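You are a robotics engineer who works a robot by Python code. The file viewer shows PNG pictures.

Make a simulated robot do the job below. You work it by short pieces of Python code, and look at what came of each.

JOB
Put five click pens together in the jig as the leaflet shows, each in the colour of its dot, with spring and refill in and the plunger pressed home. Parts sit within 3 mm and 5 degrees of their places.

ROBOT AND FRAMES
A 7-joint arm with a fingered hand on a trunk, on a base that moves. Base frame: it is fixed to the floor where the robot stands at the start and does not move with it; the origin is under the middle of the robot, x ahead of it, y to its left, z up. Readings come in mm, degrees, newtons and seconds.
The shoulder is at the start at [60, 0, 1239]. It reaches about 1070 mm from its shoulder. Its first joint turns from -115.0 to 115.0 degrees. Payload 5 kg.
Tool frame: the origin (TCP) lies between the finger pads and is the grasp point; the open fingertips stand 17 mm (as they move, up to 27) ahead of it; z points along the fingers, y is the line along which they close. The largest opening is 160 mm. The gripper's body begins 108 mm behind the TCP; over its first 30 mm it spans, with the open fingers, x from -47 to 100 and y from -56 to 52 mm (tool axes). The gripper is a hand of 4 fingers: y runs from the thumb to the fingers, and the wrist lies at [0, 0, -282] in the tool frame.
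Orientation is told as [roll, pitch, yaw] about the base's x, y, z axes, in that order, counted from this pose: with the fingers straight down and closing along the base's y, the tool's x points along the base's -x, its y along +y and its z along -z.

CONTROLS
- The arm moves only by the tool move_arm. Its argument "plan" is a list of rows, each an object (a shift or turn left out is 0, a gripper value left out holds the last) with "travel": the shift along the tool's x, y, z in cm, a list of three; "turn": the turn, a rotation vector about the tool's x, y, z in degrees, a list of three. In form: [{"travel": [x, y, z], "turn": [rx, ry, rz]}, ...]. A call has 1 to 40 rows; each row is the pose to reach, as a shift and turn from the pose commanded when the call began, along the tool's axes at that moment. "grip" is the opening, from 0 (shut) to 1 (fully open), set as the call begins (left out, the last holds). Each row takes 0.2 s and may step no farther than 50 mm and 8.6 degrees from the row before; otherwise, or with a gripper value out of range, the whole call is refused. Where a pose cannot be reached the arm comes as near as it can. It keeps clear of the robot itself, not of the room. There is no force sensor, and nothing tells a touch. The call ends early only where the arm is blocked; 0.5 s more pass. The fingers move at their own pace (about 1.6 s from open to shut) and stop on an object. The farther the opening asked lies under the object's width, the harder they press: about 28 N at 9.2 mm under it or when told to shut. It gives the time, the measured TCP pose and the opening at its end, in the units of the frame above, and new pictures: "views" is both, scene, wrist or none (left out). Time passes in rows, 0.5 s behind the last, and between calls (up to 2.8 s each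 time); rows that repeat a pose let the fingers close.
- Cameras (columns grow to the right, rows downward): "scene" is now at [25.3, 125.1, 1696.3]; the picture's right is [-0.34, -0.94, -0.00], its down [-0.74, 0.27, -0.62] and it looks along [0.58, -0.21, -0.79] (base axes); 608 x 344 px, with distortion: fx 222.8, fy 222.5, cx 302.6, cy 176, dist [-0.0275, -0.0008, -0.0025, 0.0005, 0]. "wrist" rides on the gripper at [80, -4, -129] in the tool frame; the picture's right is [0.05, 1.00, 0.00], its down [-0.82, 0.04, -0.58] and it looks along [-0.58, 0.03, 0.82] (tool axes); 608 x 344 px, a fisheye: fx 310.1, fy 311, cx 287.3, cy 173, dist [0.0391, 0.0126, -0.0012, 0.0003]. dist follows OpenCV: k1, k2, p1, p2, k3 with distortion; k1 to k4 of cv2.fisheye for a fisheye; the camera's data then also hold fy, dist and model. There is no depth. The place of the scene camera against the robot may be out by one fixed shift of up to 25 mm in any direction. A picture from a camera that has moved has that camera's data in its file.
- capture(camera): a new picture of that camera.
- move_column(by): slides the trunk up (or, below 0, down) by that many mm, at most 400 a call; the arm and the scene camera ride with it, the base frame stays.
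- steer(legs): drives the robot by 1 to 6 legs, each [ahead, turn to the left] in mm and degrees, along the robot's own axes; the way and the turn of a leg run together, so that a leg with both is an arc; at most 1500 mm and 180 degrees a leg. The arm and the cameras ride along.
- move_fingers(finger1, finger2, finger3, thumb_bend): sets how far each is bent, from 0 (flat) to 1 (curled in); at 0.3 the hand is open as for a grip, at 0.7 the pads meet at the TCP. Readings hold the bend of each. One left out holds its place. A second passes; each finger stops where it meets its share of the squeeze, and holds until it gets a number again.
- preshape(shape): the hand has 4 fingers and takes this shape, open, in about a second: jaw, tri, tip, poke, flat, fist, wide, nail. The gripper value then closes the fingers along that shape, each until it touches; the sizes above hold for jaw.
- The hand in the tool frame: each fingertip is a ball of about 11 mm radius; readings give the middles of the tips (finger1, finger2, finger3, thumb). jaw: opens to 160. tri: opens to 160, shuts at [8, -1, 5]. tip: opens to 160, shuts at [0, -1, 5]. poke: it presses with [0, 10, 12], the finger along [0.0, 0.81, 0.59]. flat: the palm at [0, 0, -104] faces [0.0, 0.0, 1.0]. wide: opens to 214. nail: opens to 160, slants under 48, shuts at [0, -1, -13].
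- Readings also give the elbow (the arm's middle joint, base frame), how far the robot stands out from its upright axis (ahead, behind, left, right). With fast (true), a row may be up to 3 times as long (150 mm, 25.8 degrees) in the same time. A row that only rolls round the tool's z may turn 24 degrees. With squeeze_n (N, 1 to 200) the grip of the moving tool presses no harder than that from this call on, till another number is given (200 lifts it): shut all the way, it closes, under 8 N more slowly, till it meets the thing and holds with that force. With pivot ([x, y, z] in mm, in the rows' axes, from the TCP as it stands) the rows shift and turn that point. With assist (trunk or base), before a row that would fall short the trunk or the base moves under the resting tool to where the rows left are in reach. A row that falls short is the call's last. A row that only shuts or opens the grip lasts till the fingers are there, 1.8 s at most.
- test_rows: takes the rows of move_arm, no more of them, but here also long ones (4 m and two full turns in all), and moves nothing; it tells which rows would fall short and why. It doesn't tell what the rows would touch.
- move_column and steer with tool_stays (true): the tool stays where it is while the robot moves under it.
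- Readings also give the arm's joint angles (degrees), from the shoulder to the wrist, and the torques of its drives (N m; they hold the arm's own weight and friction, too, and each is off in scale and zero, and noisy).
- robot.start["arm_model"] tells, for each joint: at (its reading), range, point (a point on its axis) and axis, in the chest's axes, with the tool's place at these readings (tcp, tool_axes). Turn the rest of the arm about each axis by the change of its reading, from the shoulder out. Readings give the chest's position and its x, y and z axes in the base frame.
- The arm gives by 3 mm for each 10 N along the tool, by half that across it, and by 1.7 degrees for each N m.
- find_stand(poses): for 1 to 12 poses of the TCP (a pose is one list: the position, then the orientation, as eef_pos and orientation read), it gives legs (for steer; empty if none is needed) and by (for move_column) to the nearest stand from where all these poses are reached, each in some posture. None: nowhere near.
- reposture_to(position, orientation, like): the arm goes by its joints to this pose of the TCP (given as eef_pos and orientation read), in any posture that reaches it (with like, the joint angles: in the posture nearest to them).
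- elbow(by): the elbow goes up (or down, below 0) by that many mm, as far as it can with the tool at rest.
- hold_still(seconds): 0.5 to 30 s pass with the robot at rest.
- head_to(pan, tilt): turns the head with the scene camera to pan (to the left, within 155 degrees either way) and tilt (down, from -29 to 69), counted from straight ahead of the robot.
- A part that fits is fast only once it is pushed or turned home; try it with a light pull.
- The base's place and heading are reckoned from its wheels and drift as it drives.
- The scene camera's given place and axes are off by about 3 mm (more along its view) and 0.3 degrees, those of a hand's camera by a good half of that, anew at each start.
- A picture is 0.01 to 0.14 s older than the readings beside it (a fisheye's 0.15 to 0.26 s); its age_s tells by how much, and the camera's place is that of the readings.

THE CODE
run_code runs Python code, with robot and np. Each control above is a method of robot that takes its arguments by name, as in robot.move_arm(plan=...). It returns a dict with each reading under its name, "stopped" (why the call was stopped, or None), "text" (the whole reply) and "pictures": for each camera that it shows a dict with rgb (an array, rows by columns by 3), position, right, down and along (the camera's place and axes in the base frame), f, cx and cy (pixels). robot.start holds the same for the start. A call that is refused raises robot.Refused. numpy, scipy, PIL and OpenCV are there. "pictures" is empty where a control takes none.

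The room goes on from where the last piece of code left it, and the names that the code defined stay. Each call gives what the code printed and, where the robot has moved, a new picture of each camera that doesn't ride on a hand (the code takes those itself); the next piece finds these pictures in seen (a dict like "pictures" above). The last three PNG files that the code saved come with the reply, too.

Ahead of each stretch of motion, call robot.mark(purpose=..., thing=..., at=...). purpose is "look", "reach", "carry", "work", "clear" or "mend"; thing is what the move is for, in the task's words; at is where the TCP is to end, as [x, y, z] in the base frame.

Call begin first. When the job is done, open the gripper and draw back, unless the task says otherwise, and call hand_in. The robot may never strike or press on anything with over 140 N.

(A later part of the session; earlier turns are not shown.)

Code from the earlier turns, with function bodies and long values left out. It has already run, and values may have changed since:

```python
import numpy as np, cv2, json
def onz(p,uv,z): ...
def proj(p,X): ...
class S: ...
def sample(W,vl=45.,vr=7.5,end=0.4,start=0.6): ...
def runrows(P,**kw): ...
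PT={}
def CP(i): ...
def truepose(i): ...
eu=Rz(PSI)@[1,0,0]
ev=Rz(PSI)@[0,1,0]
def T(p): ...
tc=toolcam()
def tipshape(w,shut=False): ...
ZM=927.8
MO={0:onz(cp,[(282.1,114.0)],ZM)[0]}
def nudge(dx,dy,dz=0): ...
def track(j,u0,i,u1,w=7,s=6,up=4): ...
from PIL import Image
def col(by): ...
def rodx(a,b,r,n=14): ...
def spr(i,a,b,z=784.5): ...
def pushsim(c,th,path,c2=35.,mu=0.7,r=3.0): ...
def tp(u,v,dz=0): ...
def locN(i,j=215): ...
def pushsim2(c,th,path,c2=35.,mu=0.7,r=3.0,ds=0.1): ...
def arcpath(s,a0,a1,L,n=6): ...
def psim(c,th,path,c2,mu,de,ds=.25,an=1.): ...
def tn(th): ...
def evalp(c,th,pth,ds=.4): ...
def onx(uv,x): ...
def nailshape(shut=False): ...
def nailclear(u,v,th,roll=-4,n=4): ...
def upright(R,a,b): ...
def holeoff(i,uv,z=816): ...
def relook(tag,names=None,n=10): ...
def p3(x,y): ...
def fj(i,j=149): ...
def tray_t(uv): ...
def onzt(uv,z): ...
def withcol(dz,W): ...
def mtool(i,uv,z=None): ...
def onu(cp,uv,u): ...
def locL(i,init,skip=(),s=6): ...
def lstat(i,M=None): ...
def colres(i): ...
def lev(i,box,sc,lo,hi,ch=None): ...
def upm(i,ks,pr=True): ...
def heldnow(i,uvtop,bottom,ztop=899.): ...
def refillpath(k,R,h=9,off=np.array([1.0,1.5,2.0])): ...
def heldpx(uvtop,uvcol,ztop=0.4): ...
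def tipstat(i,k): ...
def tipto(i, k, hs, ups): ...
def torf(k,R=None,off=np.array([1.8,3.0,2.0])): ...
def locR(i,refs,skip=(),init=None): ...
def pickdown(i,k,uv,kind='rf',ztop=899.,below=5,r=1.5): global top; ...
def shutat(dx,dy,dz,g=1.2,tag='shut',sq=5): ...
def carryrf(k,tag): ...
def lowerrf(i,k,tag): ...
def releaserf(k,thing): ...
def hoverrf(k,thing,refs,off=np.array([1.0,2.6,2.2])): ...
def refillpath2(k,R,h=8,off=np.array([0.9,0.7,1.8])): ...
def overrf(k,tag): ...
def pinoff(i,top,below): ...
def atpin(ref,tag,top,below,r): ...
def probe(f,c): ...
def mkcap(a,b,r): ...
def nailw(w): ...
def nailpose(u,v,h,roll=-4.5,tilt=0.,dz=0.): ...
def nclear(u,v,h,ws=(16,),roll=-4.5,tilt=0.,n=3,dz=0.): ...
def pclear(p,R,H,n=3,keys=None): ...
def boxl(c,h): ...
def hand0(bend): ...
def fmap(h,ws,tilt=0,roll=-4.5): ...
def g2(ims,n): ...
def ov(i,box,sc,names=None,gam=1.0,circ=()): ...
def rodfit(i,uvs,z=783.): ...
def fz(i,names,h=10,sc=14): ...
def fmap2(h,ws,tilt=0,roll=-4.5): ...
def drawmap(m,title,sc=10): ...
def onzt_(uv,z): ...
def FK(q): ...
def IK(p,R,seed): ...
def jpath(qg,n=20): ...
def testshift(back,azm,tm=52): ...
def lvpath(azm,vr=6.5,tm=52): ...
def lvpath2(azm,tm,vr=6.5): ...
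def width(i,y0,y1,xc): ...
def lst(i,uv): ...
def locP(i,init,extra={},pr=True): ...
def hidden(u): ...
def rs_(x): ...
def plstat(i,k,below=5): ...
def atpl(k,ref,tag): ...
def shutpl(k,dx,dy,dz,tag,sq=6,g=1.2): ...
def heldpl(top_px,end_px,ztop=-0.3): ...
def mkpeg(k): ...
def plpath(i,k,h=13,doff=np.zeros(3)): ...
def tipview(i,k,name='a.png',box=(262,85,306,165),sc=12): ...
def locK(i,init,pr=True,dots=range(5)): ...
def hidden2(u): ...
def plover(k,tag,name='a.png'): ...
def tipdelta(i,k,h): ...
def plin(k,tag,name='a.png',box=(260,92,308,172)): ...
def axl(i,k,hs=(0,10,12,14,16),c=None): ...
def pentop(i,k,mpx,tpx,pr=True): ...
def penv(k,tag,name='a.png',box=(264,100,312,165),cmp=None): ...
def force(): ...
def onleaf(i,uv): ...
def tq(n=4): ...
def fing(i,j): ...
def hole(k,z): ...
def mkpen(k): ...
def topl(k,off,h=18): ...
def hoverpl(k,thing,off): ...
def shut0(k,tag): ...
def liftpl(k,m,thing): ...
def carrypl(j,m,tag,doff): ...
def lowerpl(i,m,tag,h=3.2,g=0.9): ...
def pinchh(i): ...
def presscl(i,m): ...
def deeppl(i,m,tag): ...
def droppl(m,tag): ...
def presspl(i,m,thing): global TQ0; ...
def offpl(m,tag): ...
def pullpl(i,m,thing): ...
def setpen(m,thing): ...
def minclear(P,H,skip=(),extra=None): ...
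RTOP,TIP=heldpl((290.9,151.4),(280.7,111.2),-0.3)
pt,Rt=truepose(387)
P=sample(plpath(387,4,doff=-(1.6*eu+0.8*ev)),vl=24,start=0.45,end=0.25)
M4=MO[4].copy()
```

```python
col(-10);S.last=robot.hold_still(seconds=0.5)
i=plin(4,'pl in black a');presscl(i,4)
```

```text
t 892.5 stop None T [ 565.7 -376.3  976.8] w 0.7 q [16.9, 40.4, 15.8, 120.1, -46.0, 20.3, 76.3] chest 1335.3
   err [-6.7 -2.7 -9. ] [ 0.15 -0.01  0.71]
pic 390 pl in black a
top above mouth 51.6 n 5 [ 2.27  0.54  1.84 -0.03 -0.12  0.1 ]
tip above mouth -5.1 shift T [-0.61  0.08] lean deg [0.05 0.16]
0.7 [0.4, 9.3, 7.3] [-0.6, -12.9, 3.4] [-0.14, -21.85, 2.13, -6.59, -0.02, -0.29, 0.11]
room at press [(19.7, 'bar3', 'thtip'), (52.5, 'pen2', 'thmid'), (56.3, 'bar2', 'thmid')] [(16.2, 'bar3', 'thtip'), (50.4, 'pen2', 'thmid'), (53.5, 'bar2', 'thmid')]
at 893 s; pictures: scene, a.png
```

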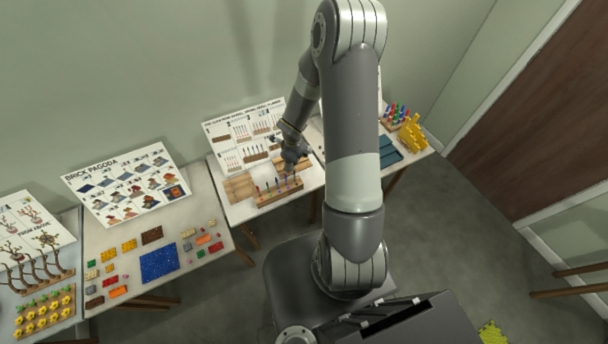

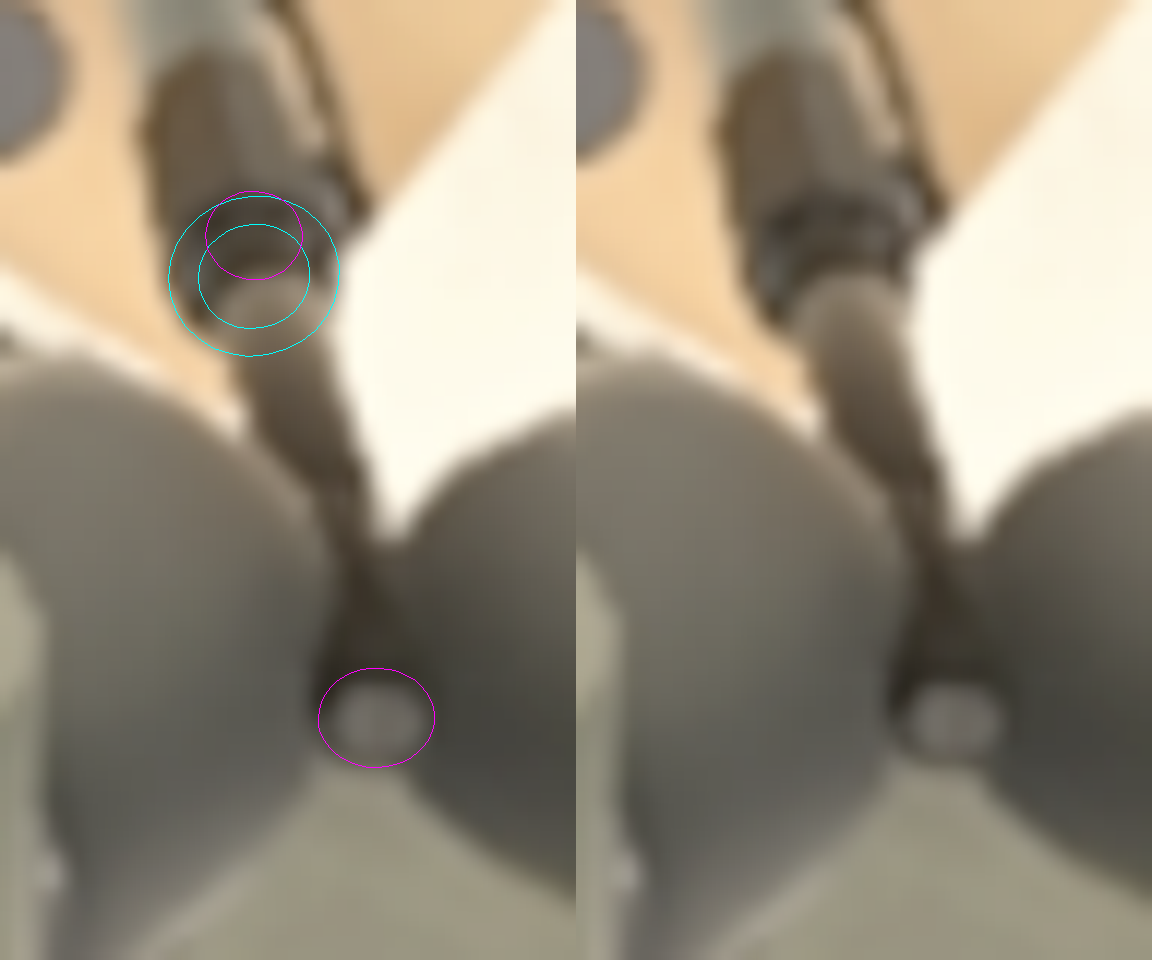

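```python
def topshift(i,j):
    u=proj(tc,RTOP)[0];uu,sc=track(j,u,i,u,w=5,s=6,up=8);return (uu-u).round(2),round(float(sc),2)
i=deeppl(390,4,'pl in black b');sh=topshift(i,390);print(sh)
Image.open('a.png').save('b.png')
if np.abs(sh[0]).max()<1.5: i=droppl(4,'pl black released')
```

```text
t 894.0 stop None T [ 567.5 -375.8  952. ] w 0.7 q [16.8, 40.4, 15.7, 120.1, -45.7, 20.2, 76.1] chest 1312.3
   err [-5.  -1.9 -9.5] [ 0.15 -0.01  0.71]
pic 391 pl in black b
top above mouth 27.0 n 5 [ 1.26  0.51  1.13 -0.02 -0.08  0.01]
tip above mouth -29.7 shift T [-0.44  0.15] lean deg [0.21 0.25]
0.7 [0.4, 9.3, 7.3] [-0.6, -12.9, 3.4] [0.49, -21.27, 2.81, -6.0, -0.25, -0.3, 0.21]
(array([0., 0.]), 0.99)
t 896.0 stop None T [ 567.6 -375.8  951.7] w 10.7 q [16.7, 40.5, 15.6, 120.1, -45.7, 20.1, 76.2] chest 1312.3
   err [-4.9 -1.9 -9.8] [ 0.15 -0.01  0.71]
pic 392 pl black released
10.7 pinch 21.6
[array([284.6, 129.6]), array([286.4, 136.9])]
at 896 s; pictures: scene, b.png, a.png
```

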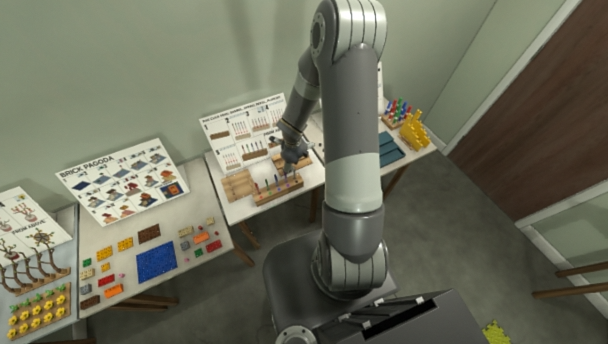

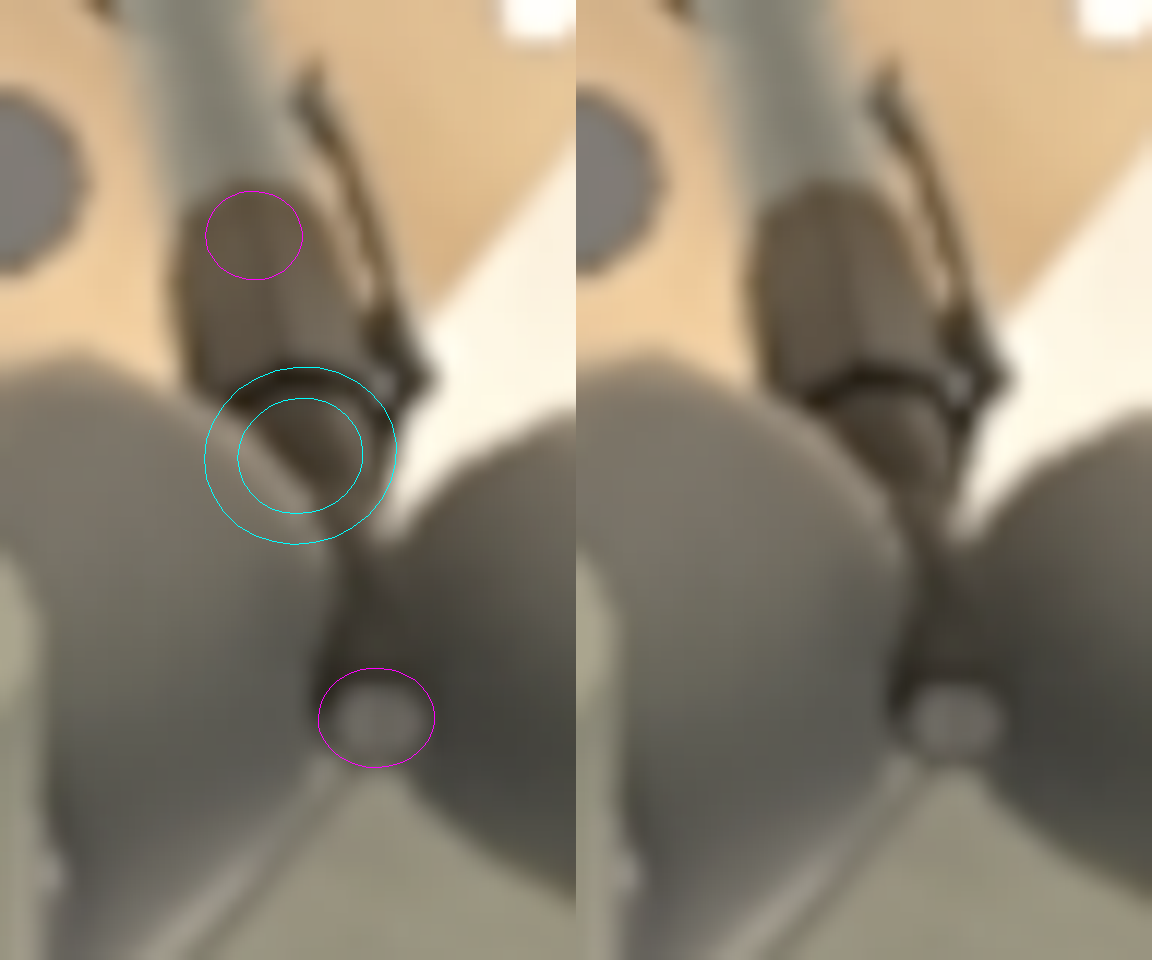

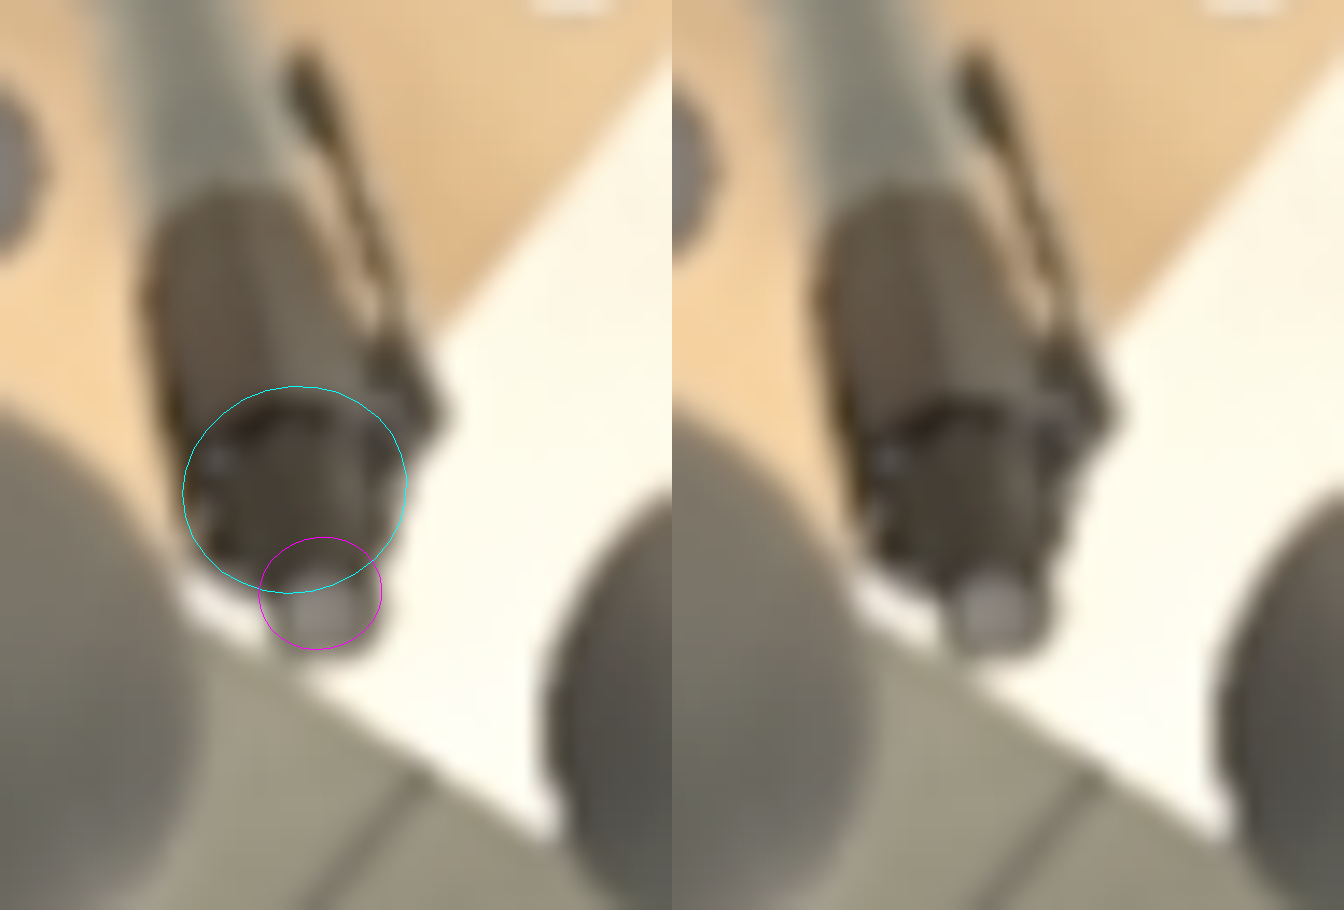

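```python
M,X,h=pentop(392,4,(284.4,129.9),(286.7,138.1))
i=presspl(392,4,'black plunger');Image.open('a.png').save('b.png')
i=offpl(4,'black pen after press')
```

```text
mouth [ 568.1 -374.5  927.8] top over mouth 11.1 res [-0.26  0.06] pinch over top 10.5 shift tool [ 0.42 -0.74 -0.05]
t 897.4 stop None T [ 567.7 -375.7  951.7] w 0.2 q [16.7, 40.5, 15.6, 120.1, -45.7, 20.1, 76.1] chest 1312.3
   err [-4.9 -1.8 -9.8] [ 0.15 -0.01  0.71]
t 898.4 stop None T [ 568.  -374.1  941.9] w 0.2 q [17.2, 39.5, 16.3, 120.3, -45.5, 20.8, 75.6] chest 1294.6
   err [-4.9 -0.1 -1.5] [ 0.08 -0.5   0.78]
torque [  0.79 -12.42   0.87  -2.48   0.04   0.13   0.15] sd [0.28 0.97 0.15 0.29 0.04 0.05 0.06]
F~ 19.5
pic 393 black plunger pressed
pinch over mouth 10.5 n 5 w 0.2 [-0.1, 5.7, 6.6] [0.5, -9.8, 2.3] [1.07, -13.39, 1.02, -2.77, 0.08, 0.18, 0.09] mouth px [285.1 139.7]
t 900.4 stop None T [ 565.7 -375.7  953.1] w 0.2 q [16.9, 40.5, 15.8, 120.1, -46.0, 20.2, 76.3] chest 1313.5
   err [ -6.8  -2.1 -10.3] [0.22 0.06 0.71]
t 901.6 stop None T [ 565.6 -374.5  954.2] w 12.7 q [16.9, 40.4, 15.8, 120.1, -45.9, 20.2, 76.3] chest 1313.5
   err [-7.2 -0.9 -9.2] [0.22 0.06 0.71]
pic 394 black pen after press
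12.7 pinch 23.7
[array([283.8, 127.9]), array([285.8, 136.2])]
at 902 s; pictures: scene, b.png, a.png
```

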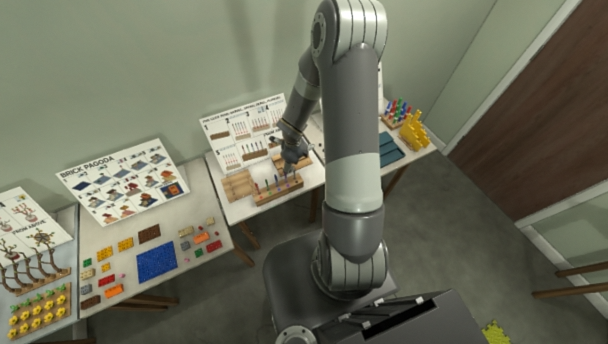

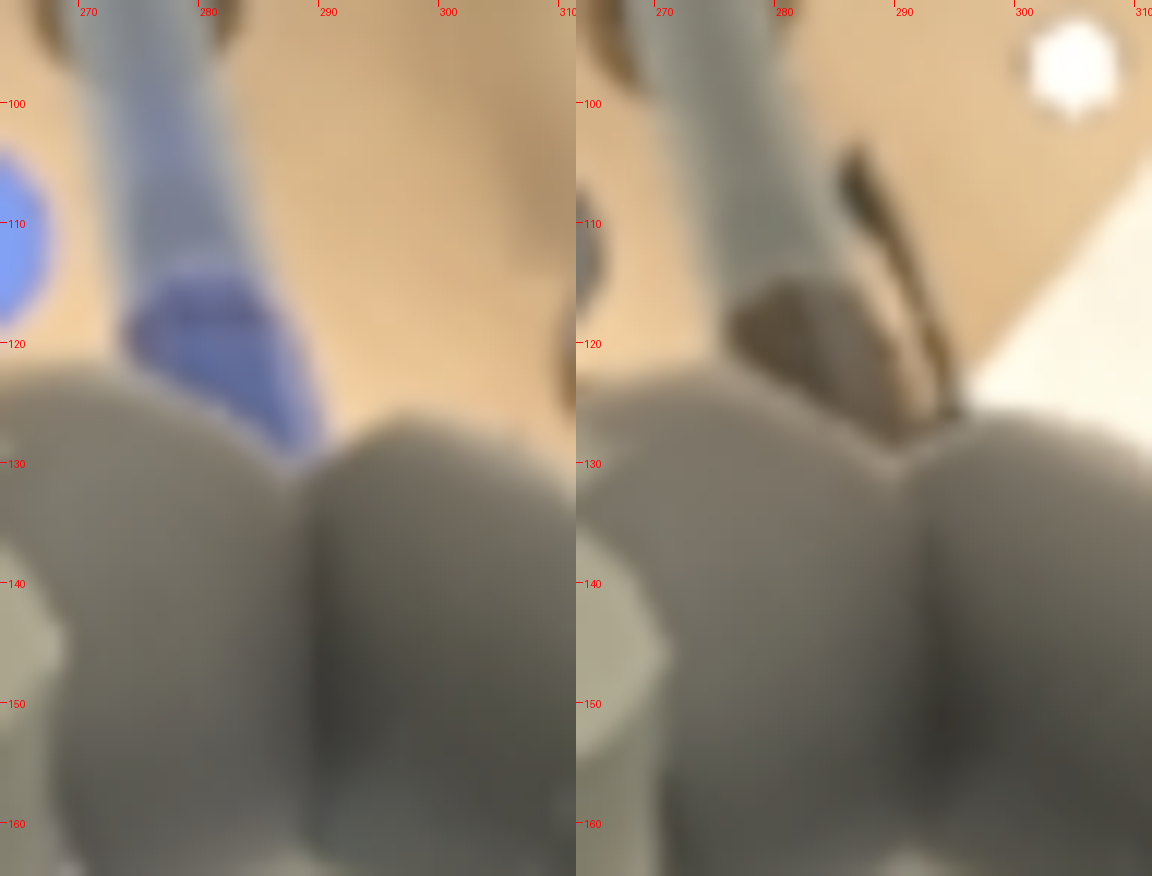

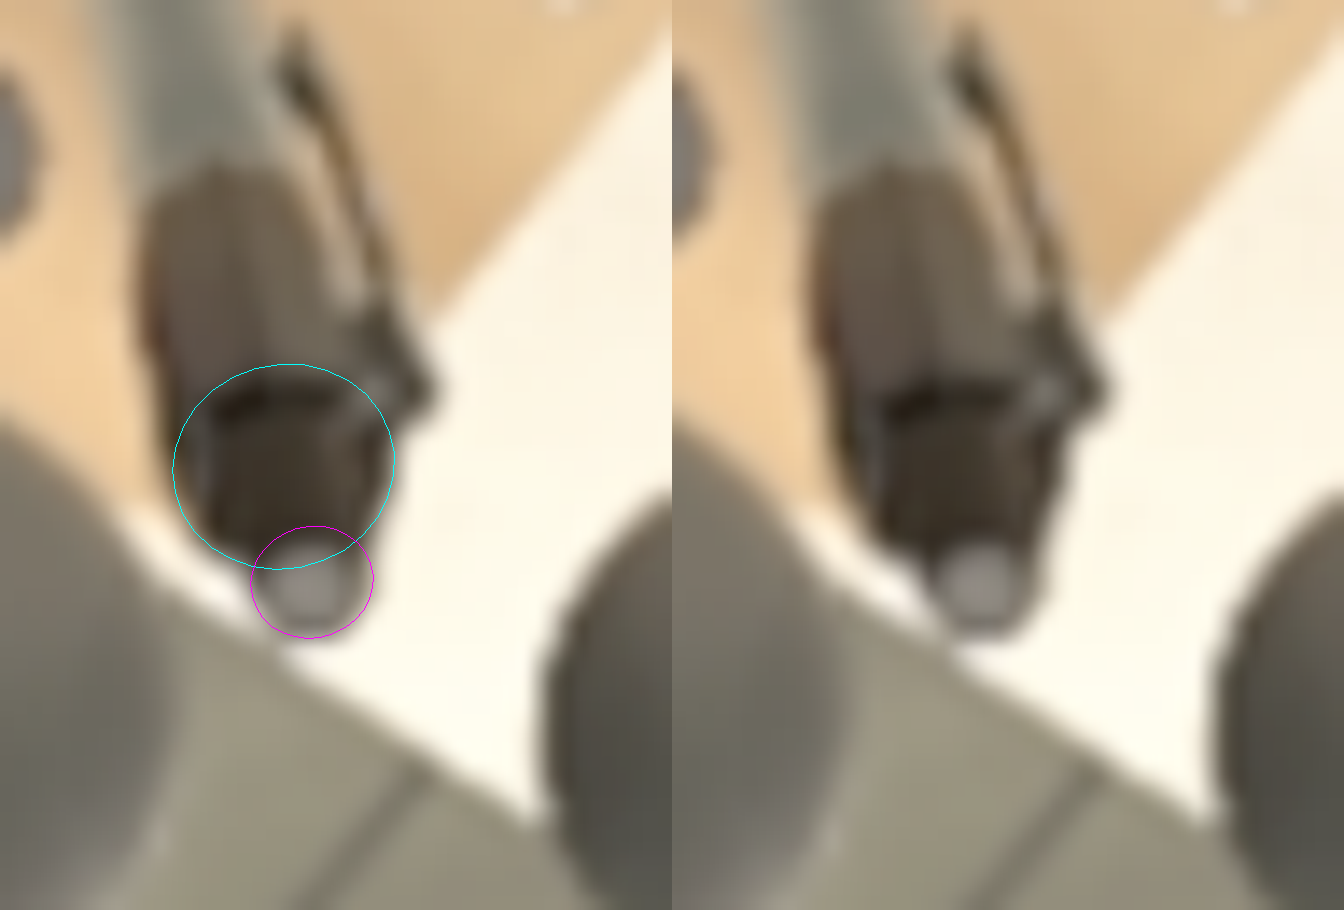

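```python
M,X,h=pentop(394,4,(283.7,128.2),(285.6,136.5))
i=pullpl(394,4,'black pen')
```

```text
mouth [ 568.1 -374.2  927.8] top over mouth 11.3 res [ 0.1  -0.02] pinch over top 12.4 shift tool [ 0.53 -0.95 -0.06]
t 903.2 stop None T [ 566.1 -374.9  940.7] w 12.7 q [16.9, 40.4, 15.8, 120.1, -46.0, 20.2, 76.3] chest 1299.9
   err [-6.6 -1.2 -9. ] [ 0.29 -0.01  0.61]
t 904.5 stop None T [ 566.1 -374.8  940.5] w 2.9 q [16.9, 40.5, 15.8, 120.1, -46.0, 20.2, 76.3] chest 1299.9
   err [-6.6 -1.1 -9.2] [0.22 0.06 0.71]
pic 395 black pen pinched
pinch over mouth 10.2 n 5 w 2.9 [0.1, 12.6, 6.1] [0.4, -13.0, 3.9] [-0.22, -21.67, 2.68, -6.56, -0.09, -0.2, 0.18] mouth px [286.6 138.1]
t 906.0 stop None T [ 566.3 -376.3  949.2] w 2.9 q [16.8, 40.3, 15.7, 120.1, -45.5, 20.3, 75.9] chest 1307.3
   err [-6.1 -2.6 -8.5] [0.22 0.06 0.71]
pic 396 black pen pulled
pinch over mouth 18.3 n 5 w 2.9 [0.1, 12.6, 6.1] [0.4, -13.0, 3.9] [0.66, -21.79, 2.8, -6.06, -0.18, -0.3, 0.19] mouth px [284.9 132.5]
at 907 s; pictures: scene, b.png, a.png
```

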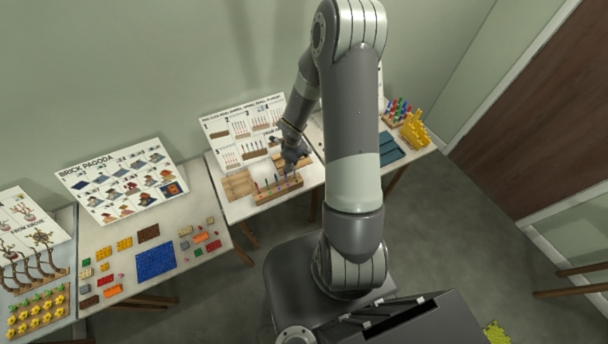

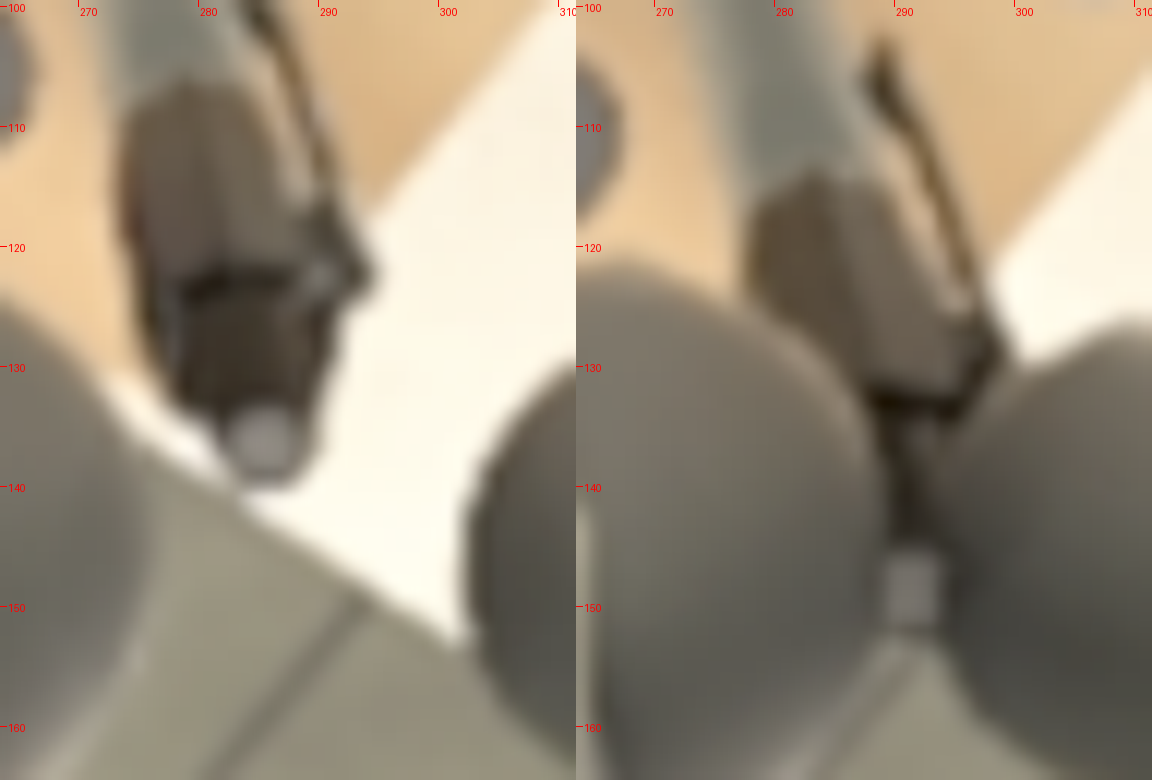

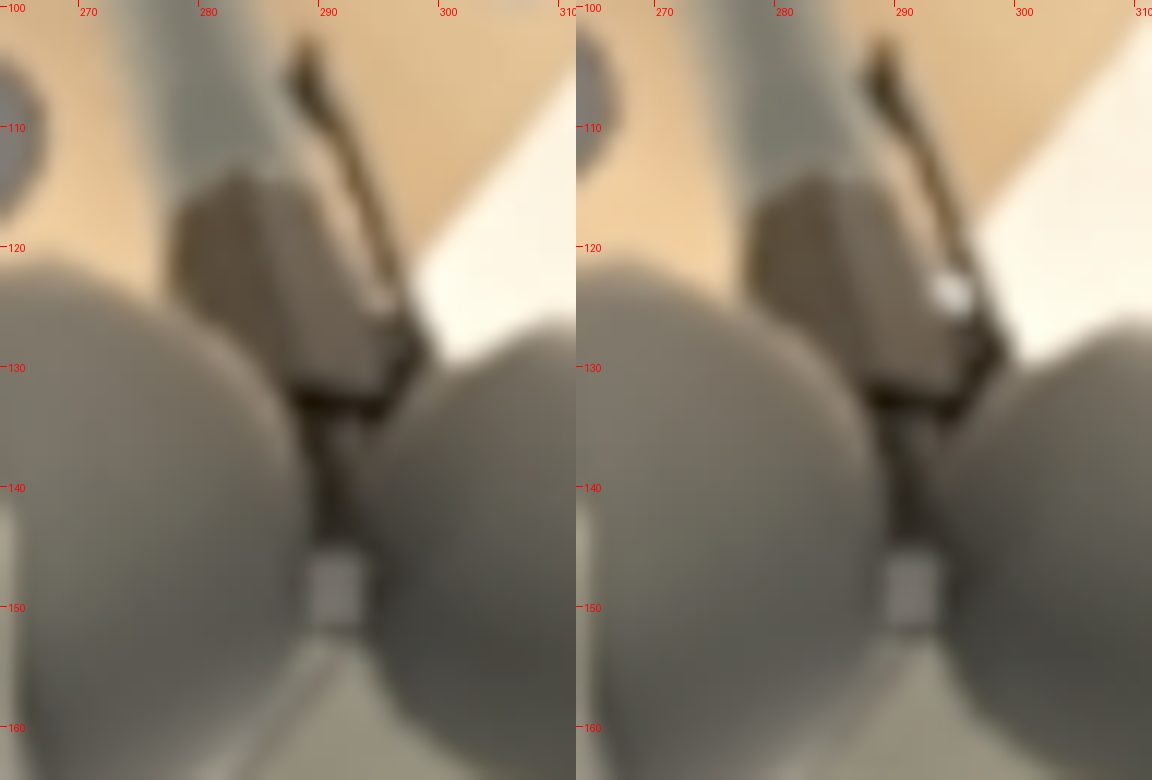

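```python
i=setpen(4,'black pen')
print(truepose(384)[0]-S.pics[384]['cmd'][0],truepose(387)[0]-S.pics[387]['cmd'][0],truepose(388)[0]-S.pics[388]['cmd'][0])
```

```text
t 907.5 stop None T [ 566.3 -375.8  941. ] w 2.9 q [16.8, 40.4, 15.7, 120.1, -45.6, 20.2, 76.0] chest 1299.4
   err [-6.2 -2.1 -8.2] [0.36 0.06 0.72]
t 908.8 stop None T [ 566.4 -375.8  940.9] w 14.4 q [16.8, 40.4, 15.7, 120.1, -45.6, 20.2, 76.0] chest 1299.5
   err [-6.1 -2.1 -8.3] [0.29 0.13 0.72]
pic 397 black pen released
pinch 9.5
off [-4.3 -0.8 -7. ]
[-4.12  1.21 -6.42] [-4.11  1.24 -5.96] [-4.99 -1.09 -8.03]
at 910 s; pictures: scene, a.png
```

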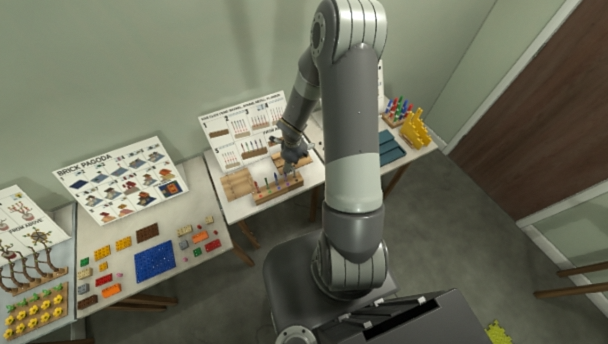

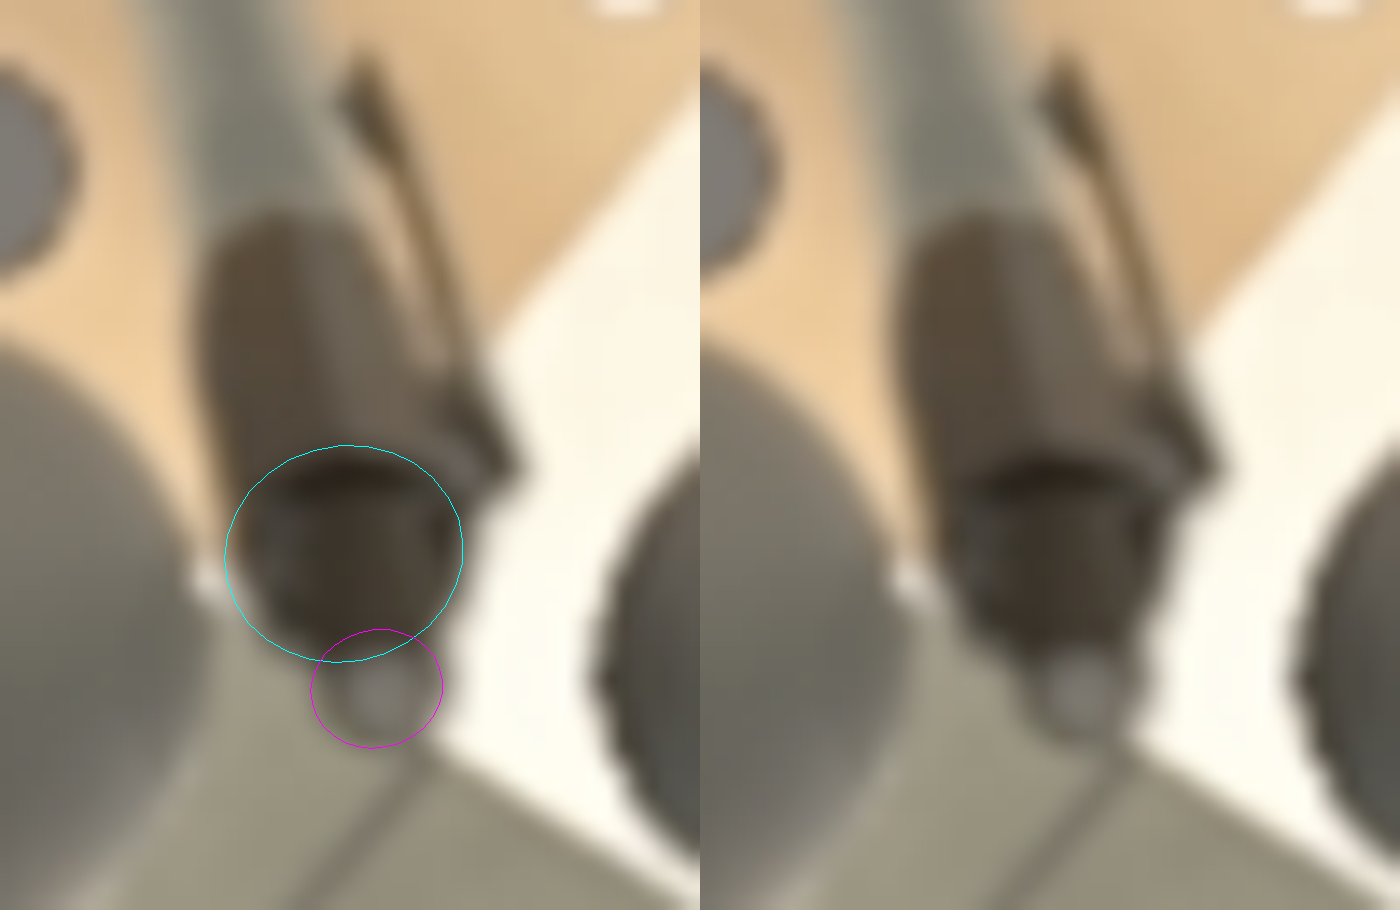

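```python
off=np.array([-4.2,0.6,-6.5])
P=sample(topl(3,off),vl=28,start=0.35,end=0.3)
assert minclear(P,tipshape(14),skip=['pen4','bar4'])>6 and minclear(P,tipshape(14))>3.3
i=hoverpl(3,'green plunger',off)
```

```text
q range [ 18.  39.  17.  87. -45.  22.  54.] [ 26.  62.  23. 120. -43.  37.  74.] max step [3.4 3.9 3.2 5.1 1.2 4.2 4.9]
10 rows; nearest: [(4.0, 'pen4', 'thtip', 0), (8.3, 'bar4', 'thtip', 0), (8.6, 'pl3', 'thtip', 9), (13.6, 'pl4', 'f2tip', 9)]
every row is in reach
[[573.0, -375.0, 962.0], [586.0, -384.0, 977.0], [609.0, -398.0, 976.0]]
t 912.3 stop None T [ 696.8 -461.2  872.4] w 14.8 q [23.9, 61.9, 20.7, 87.2, -44.0, 36.0, 53.8] chest 1298.2
   err [ -6.4  -2.3 -10. ] [ 0.01 -0.14  0.71]
pic 398 hover pl3
loc 398 [ 2.18  1.26  1.6   0.01  0.01 -0.06] sd [0.18 0.2  0.39] res {'rf2b': [-0.1, 0.1], 'rf3b': [0.1, 0.2], 'rf4b': [0.2, -0.4], 'rscrewL': [0.1, -0.1], 'rscrewR': [-0.8, 0.2]}
pinch above wanted 17.7 needed shift tool [ 1.2  -0.96  0.01] top px [286.4 135.2]
at 913 s; pictures: scene, a.png, b.png
```

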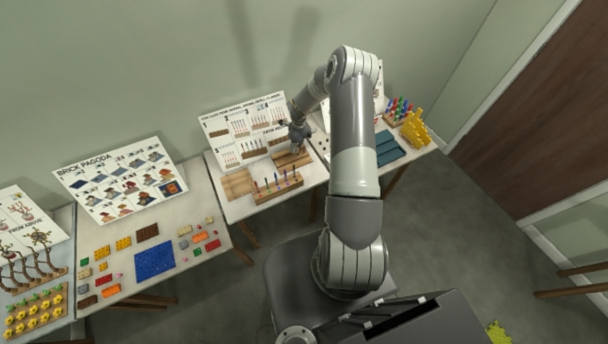

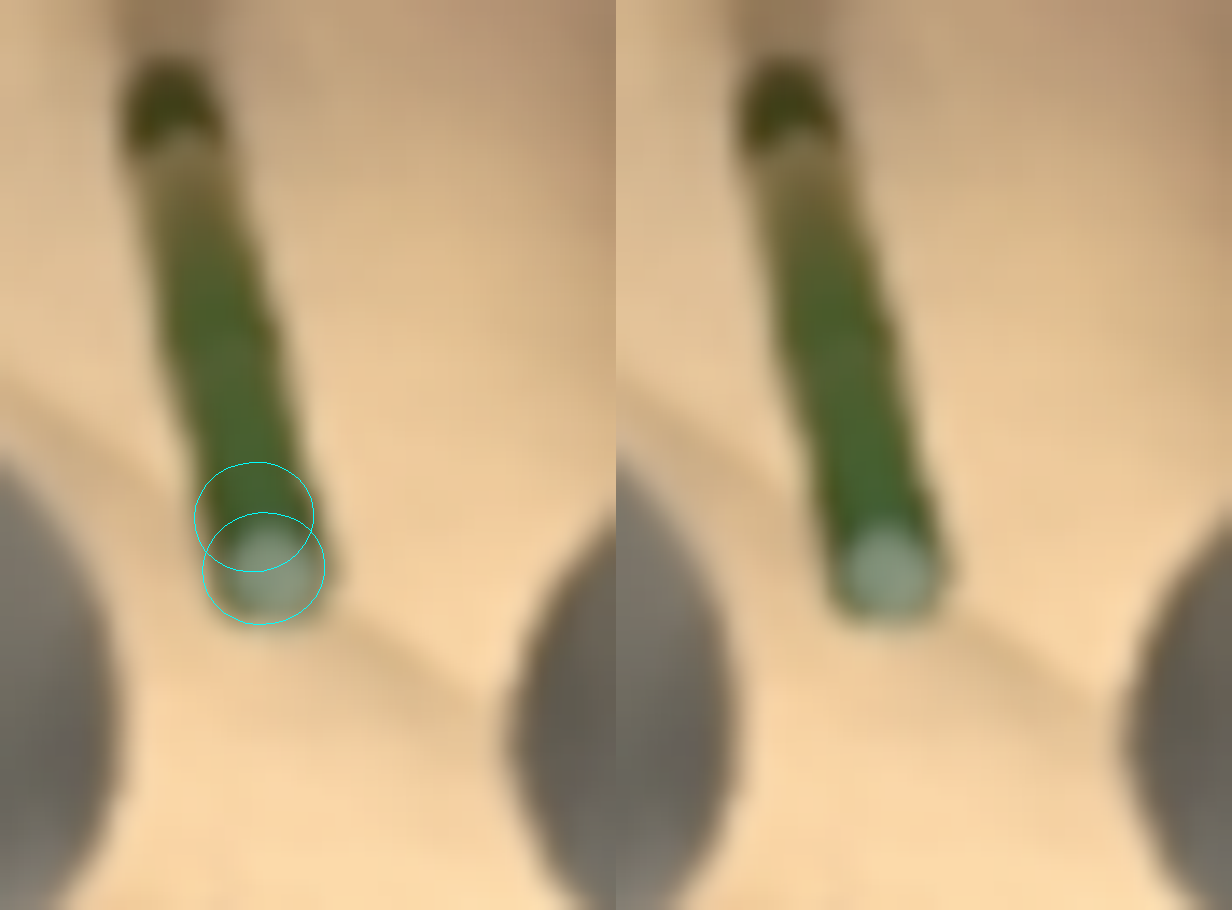

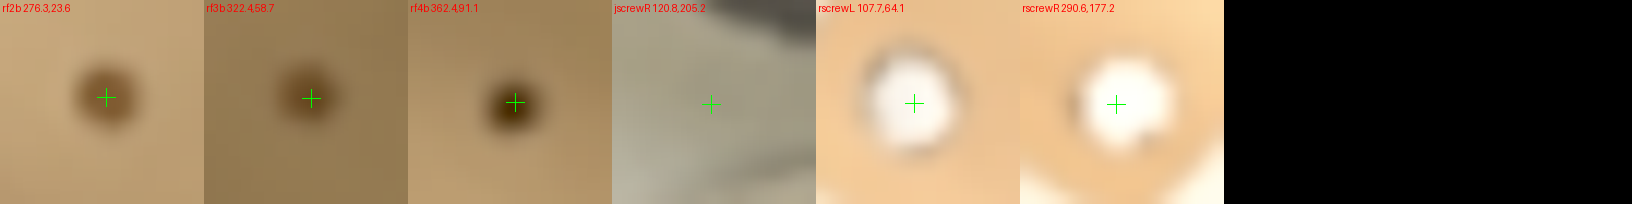

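```python
d=plstat(398,3)
runrows([(S.p+d*[.7,.7,.45],S.R),(S.p+d*[.7,.7,.85],S.R),(S.p+d*[.7,.7,1],S.R)]);S.last=robot.hold_still(seconds=0.5)
d=atpl(3,398,'at pl3')
```

```text
pinch above wanted 17.7 needed shift tool [ 1.2  -0.96  0.01] top px [286.4 135.2]
t 913.6 stop None T [ 698.6 -458.7  855.1] w 14.8 q [23.6, 64.1, 20.7, 86.0, -45.7, 35.1, 55.5] chest 1298.2
   err [-5.2 -0.7 -9.6] [ 0.09 -0.07  0.91]
pic 399 at pl3
loc 399 [ 1.58  0.83  3.25  0.01 -0.01  0.03] sd [0.15 0.18 0.35] res {'rf2b': [-0.3, 0.0], 'rf3b': [0.2, 0.3], 'rf4b': [0.2, -0.3], 'rscrewL': [0.2, 0.0], 'rscrewR': [-0.9, 0.0]}
pinch above wanted 0.6 needed shift tool [-1.78  0.33 -0.1 ] top px [291.3 154.8]
at 914 s; pictures: scene, a.png
```

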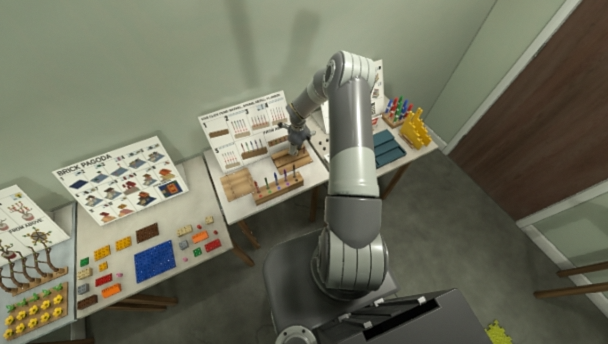

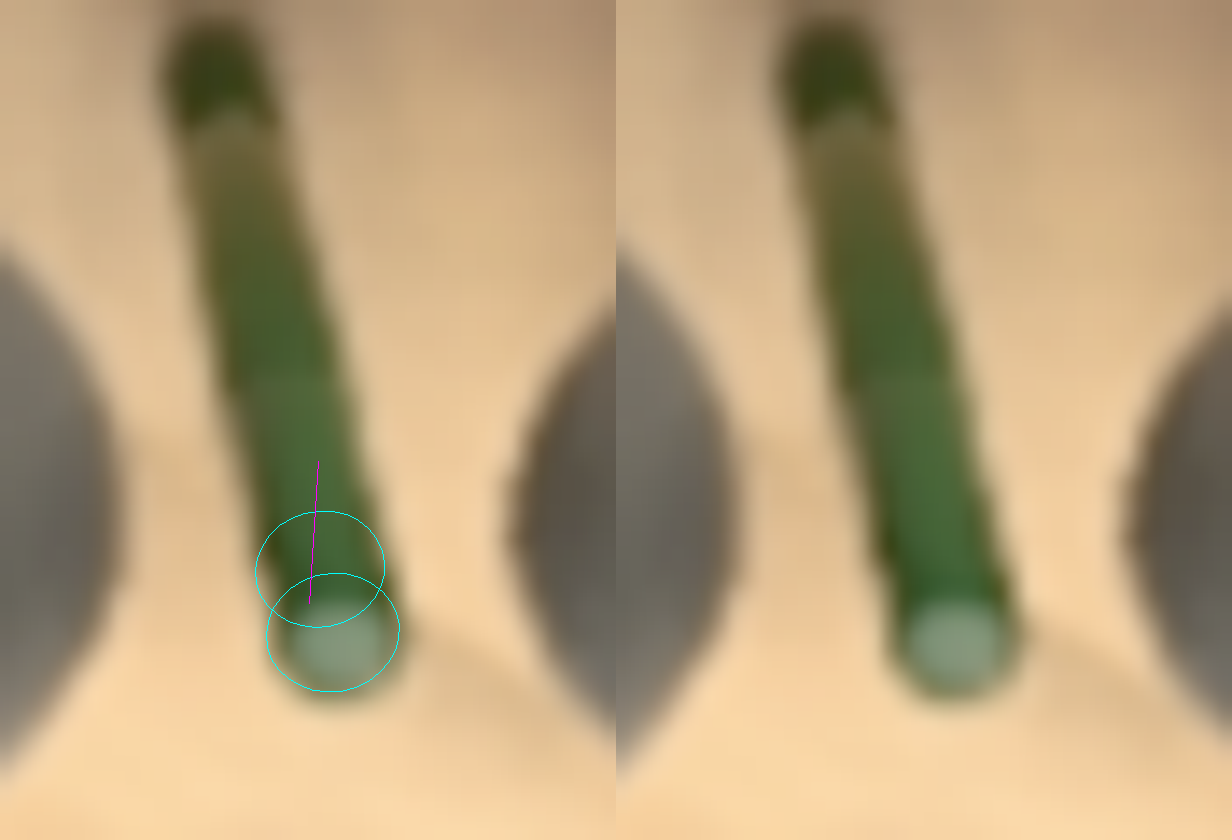

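```python
nudge(-1.3,0.2,-0.3)
d=atpl(3,399,'at pl3 b')
```

```text
t 914.6 stop None T [ 696.4 -457.2  856.1] w 14.8 q [23.6, 63.9, 20.6, 86.3, -45.6, 34.8, 55.7] chest 1298.1
   err [-6.8  1.5 -8.3] [ 0.01 -0.28  0.8 ]
pic 400 at pl3 b
loc 400 [2.54 0.88 2.37 0.06 0.03 0.05] sd [0.15 0.17 0.34] res {'rf3b': [0.1, 0.4], 'rf4b': [0.2, -0.5], 'rscrewL': [0.0, 0.1], 'rscrewR': [-0.7, 0.0], 'rf2b': [-0.1, -0.0]}
pinch above wanted 0.6 needed shift tool [-0.49  0.65  0.02] top px [292.1 152.5]
at 915 s; pictures: scene, a.png
```

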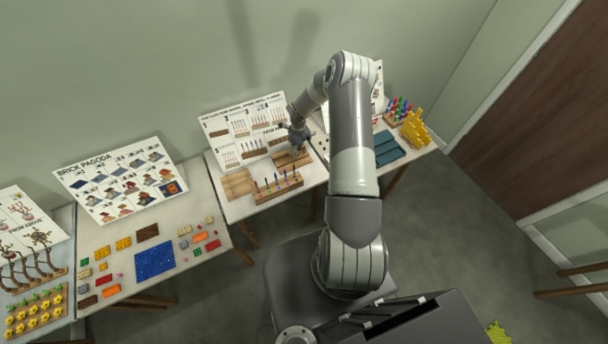

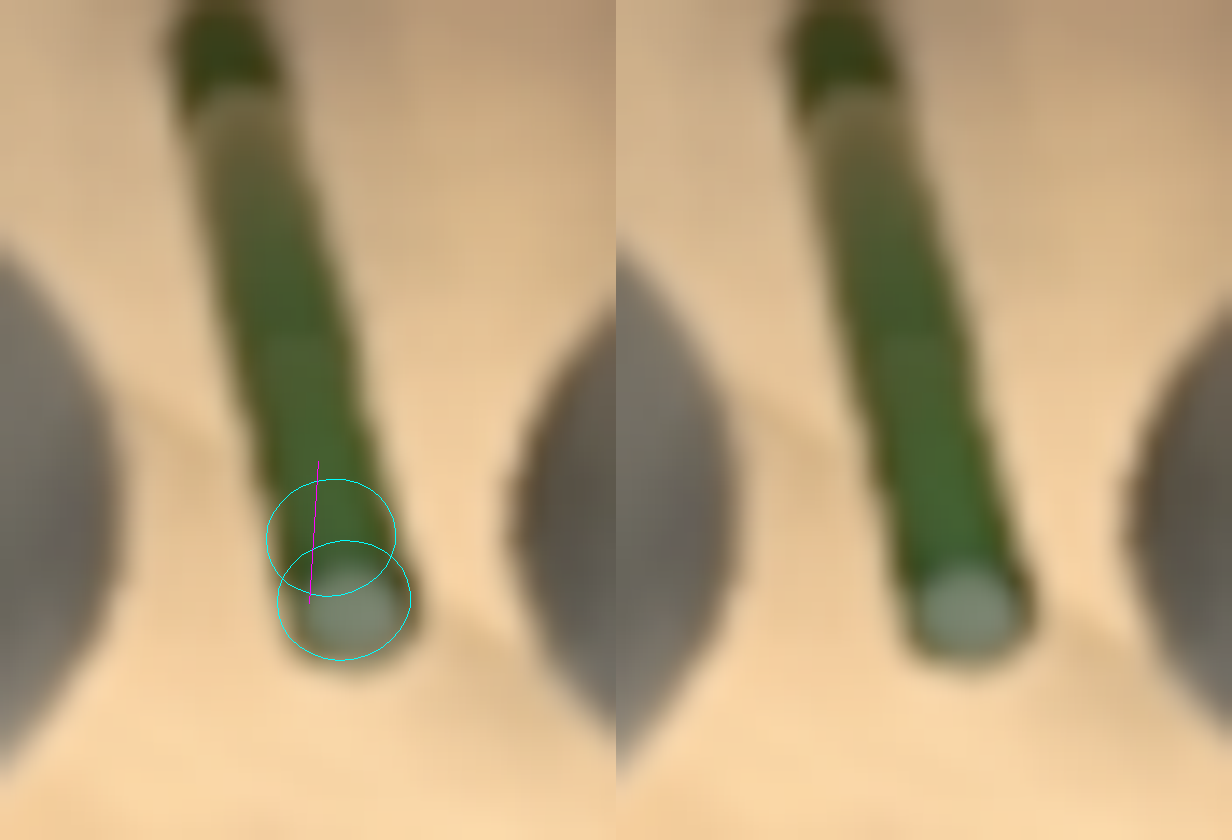

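```python
shut0(3,'pl3 shut')
```

```text
t 916.2 stop None T [ 696.3 -457.   855.9] w 2.9 q [23.6, 63.9, 20.7, 86.3, -45.6, 34.9, 55.6] chest 1298.1
   err [-6.9  1.7 -8.5] [ 0.09 -0.21  0.81]
pic 401 pl3 shut
2.8 [[30.3, 103.2, 0.4], [-0.1, 11.1, 5.5], [-30.0, 104.6, 0.0], [-0.2, -13.4, 4.0]]
at 917 s; pictures: scene, a.png
```

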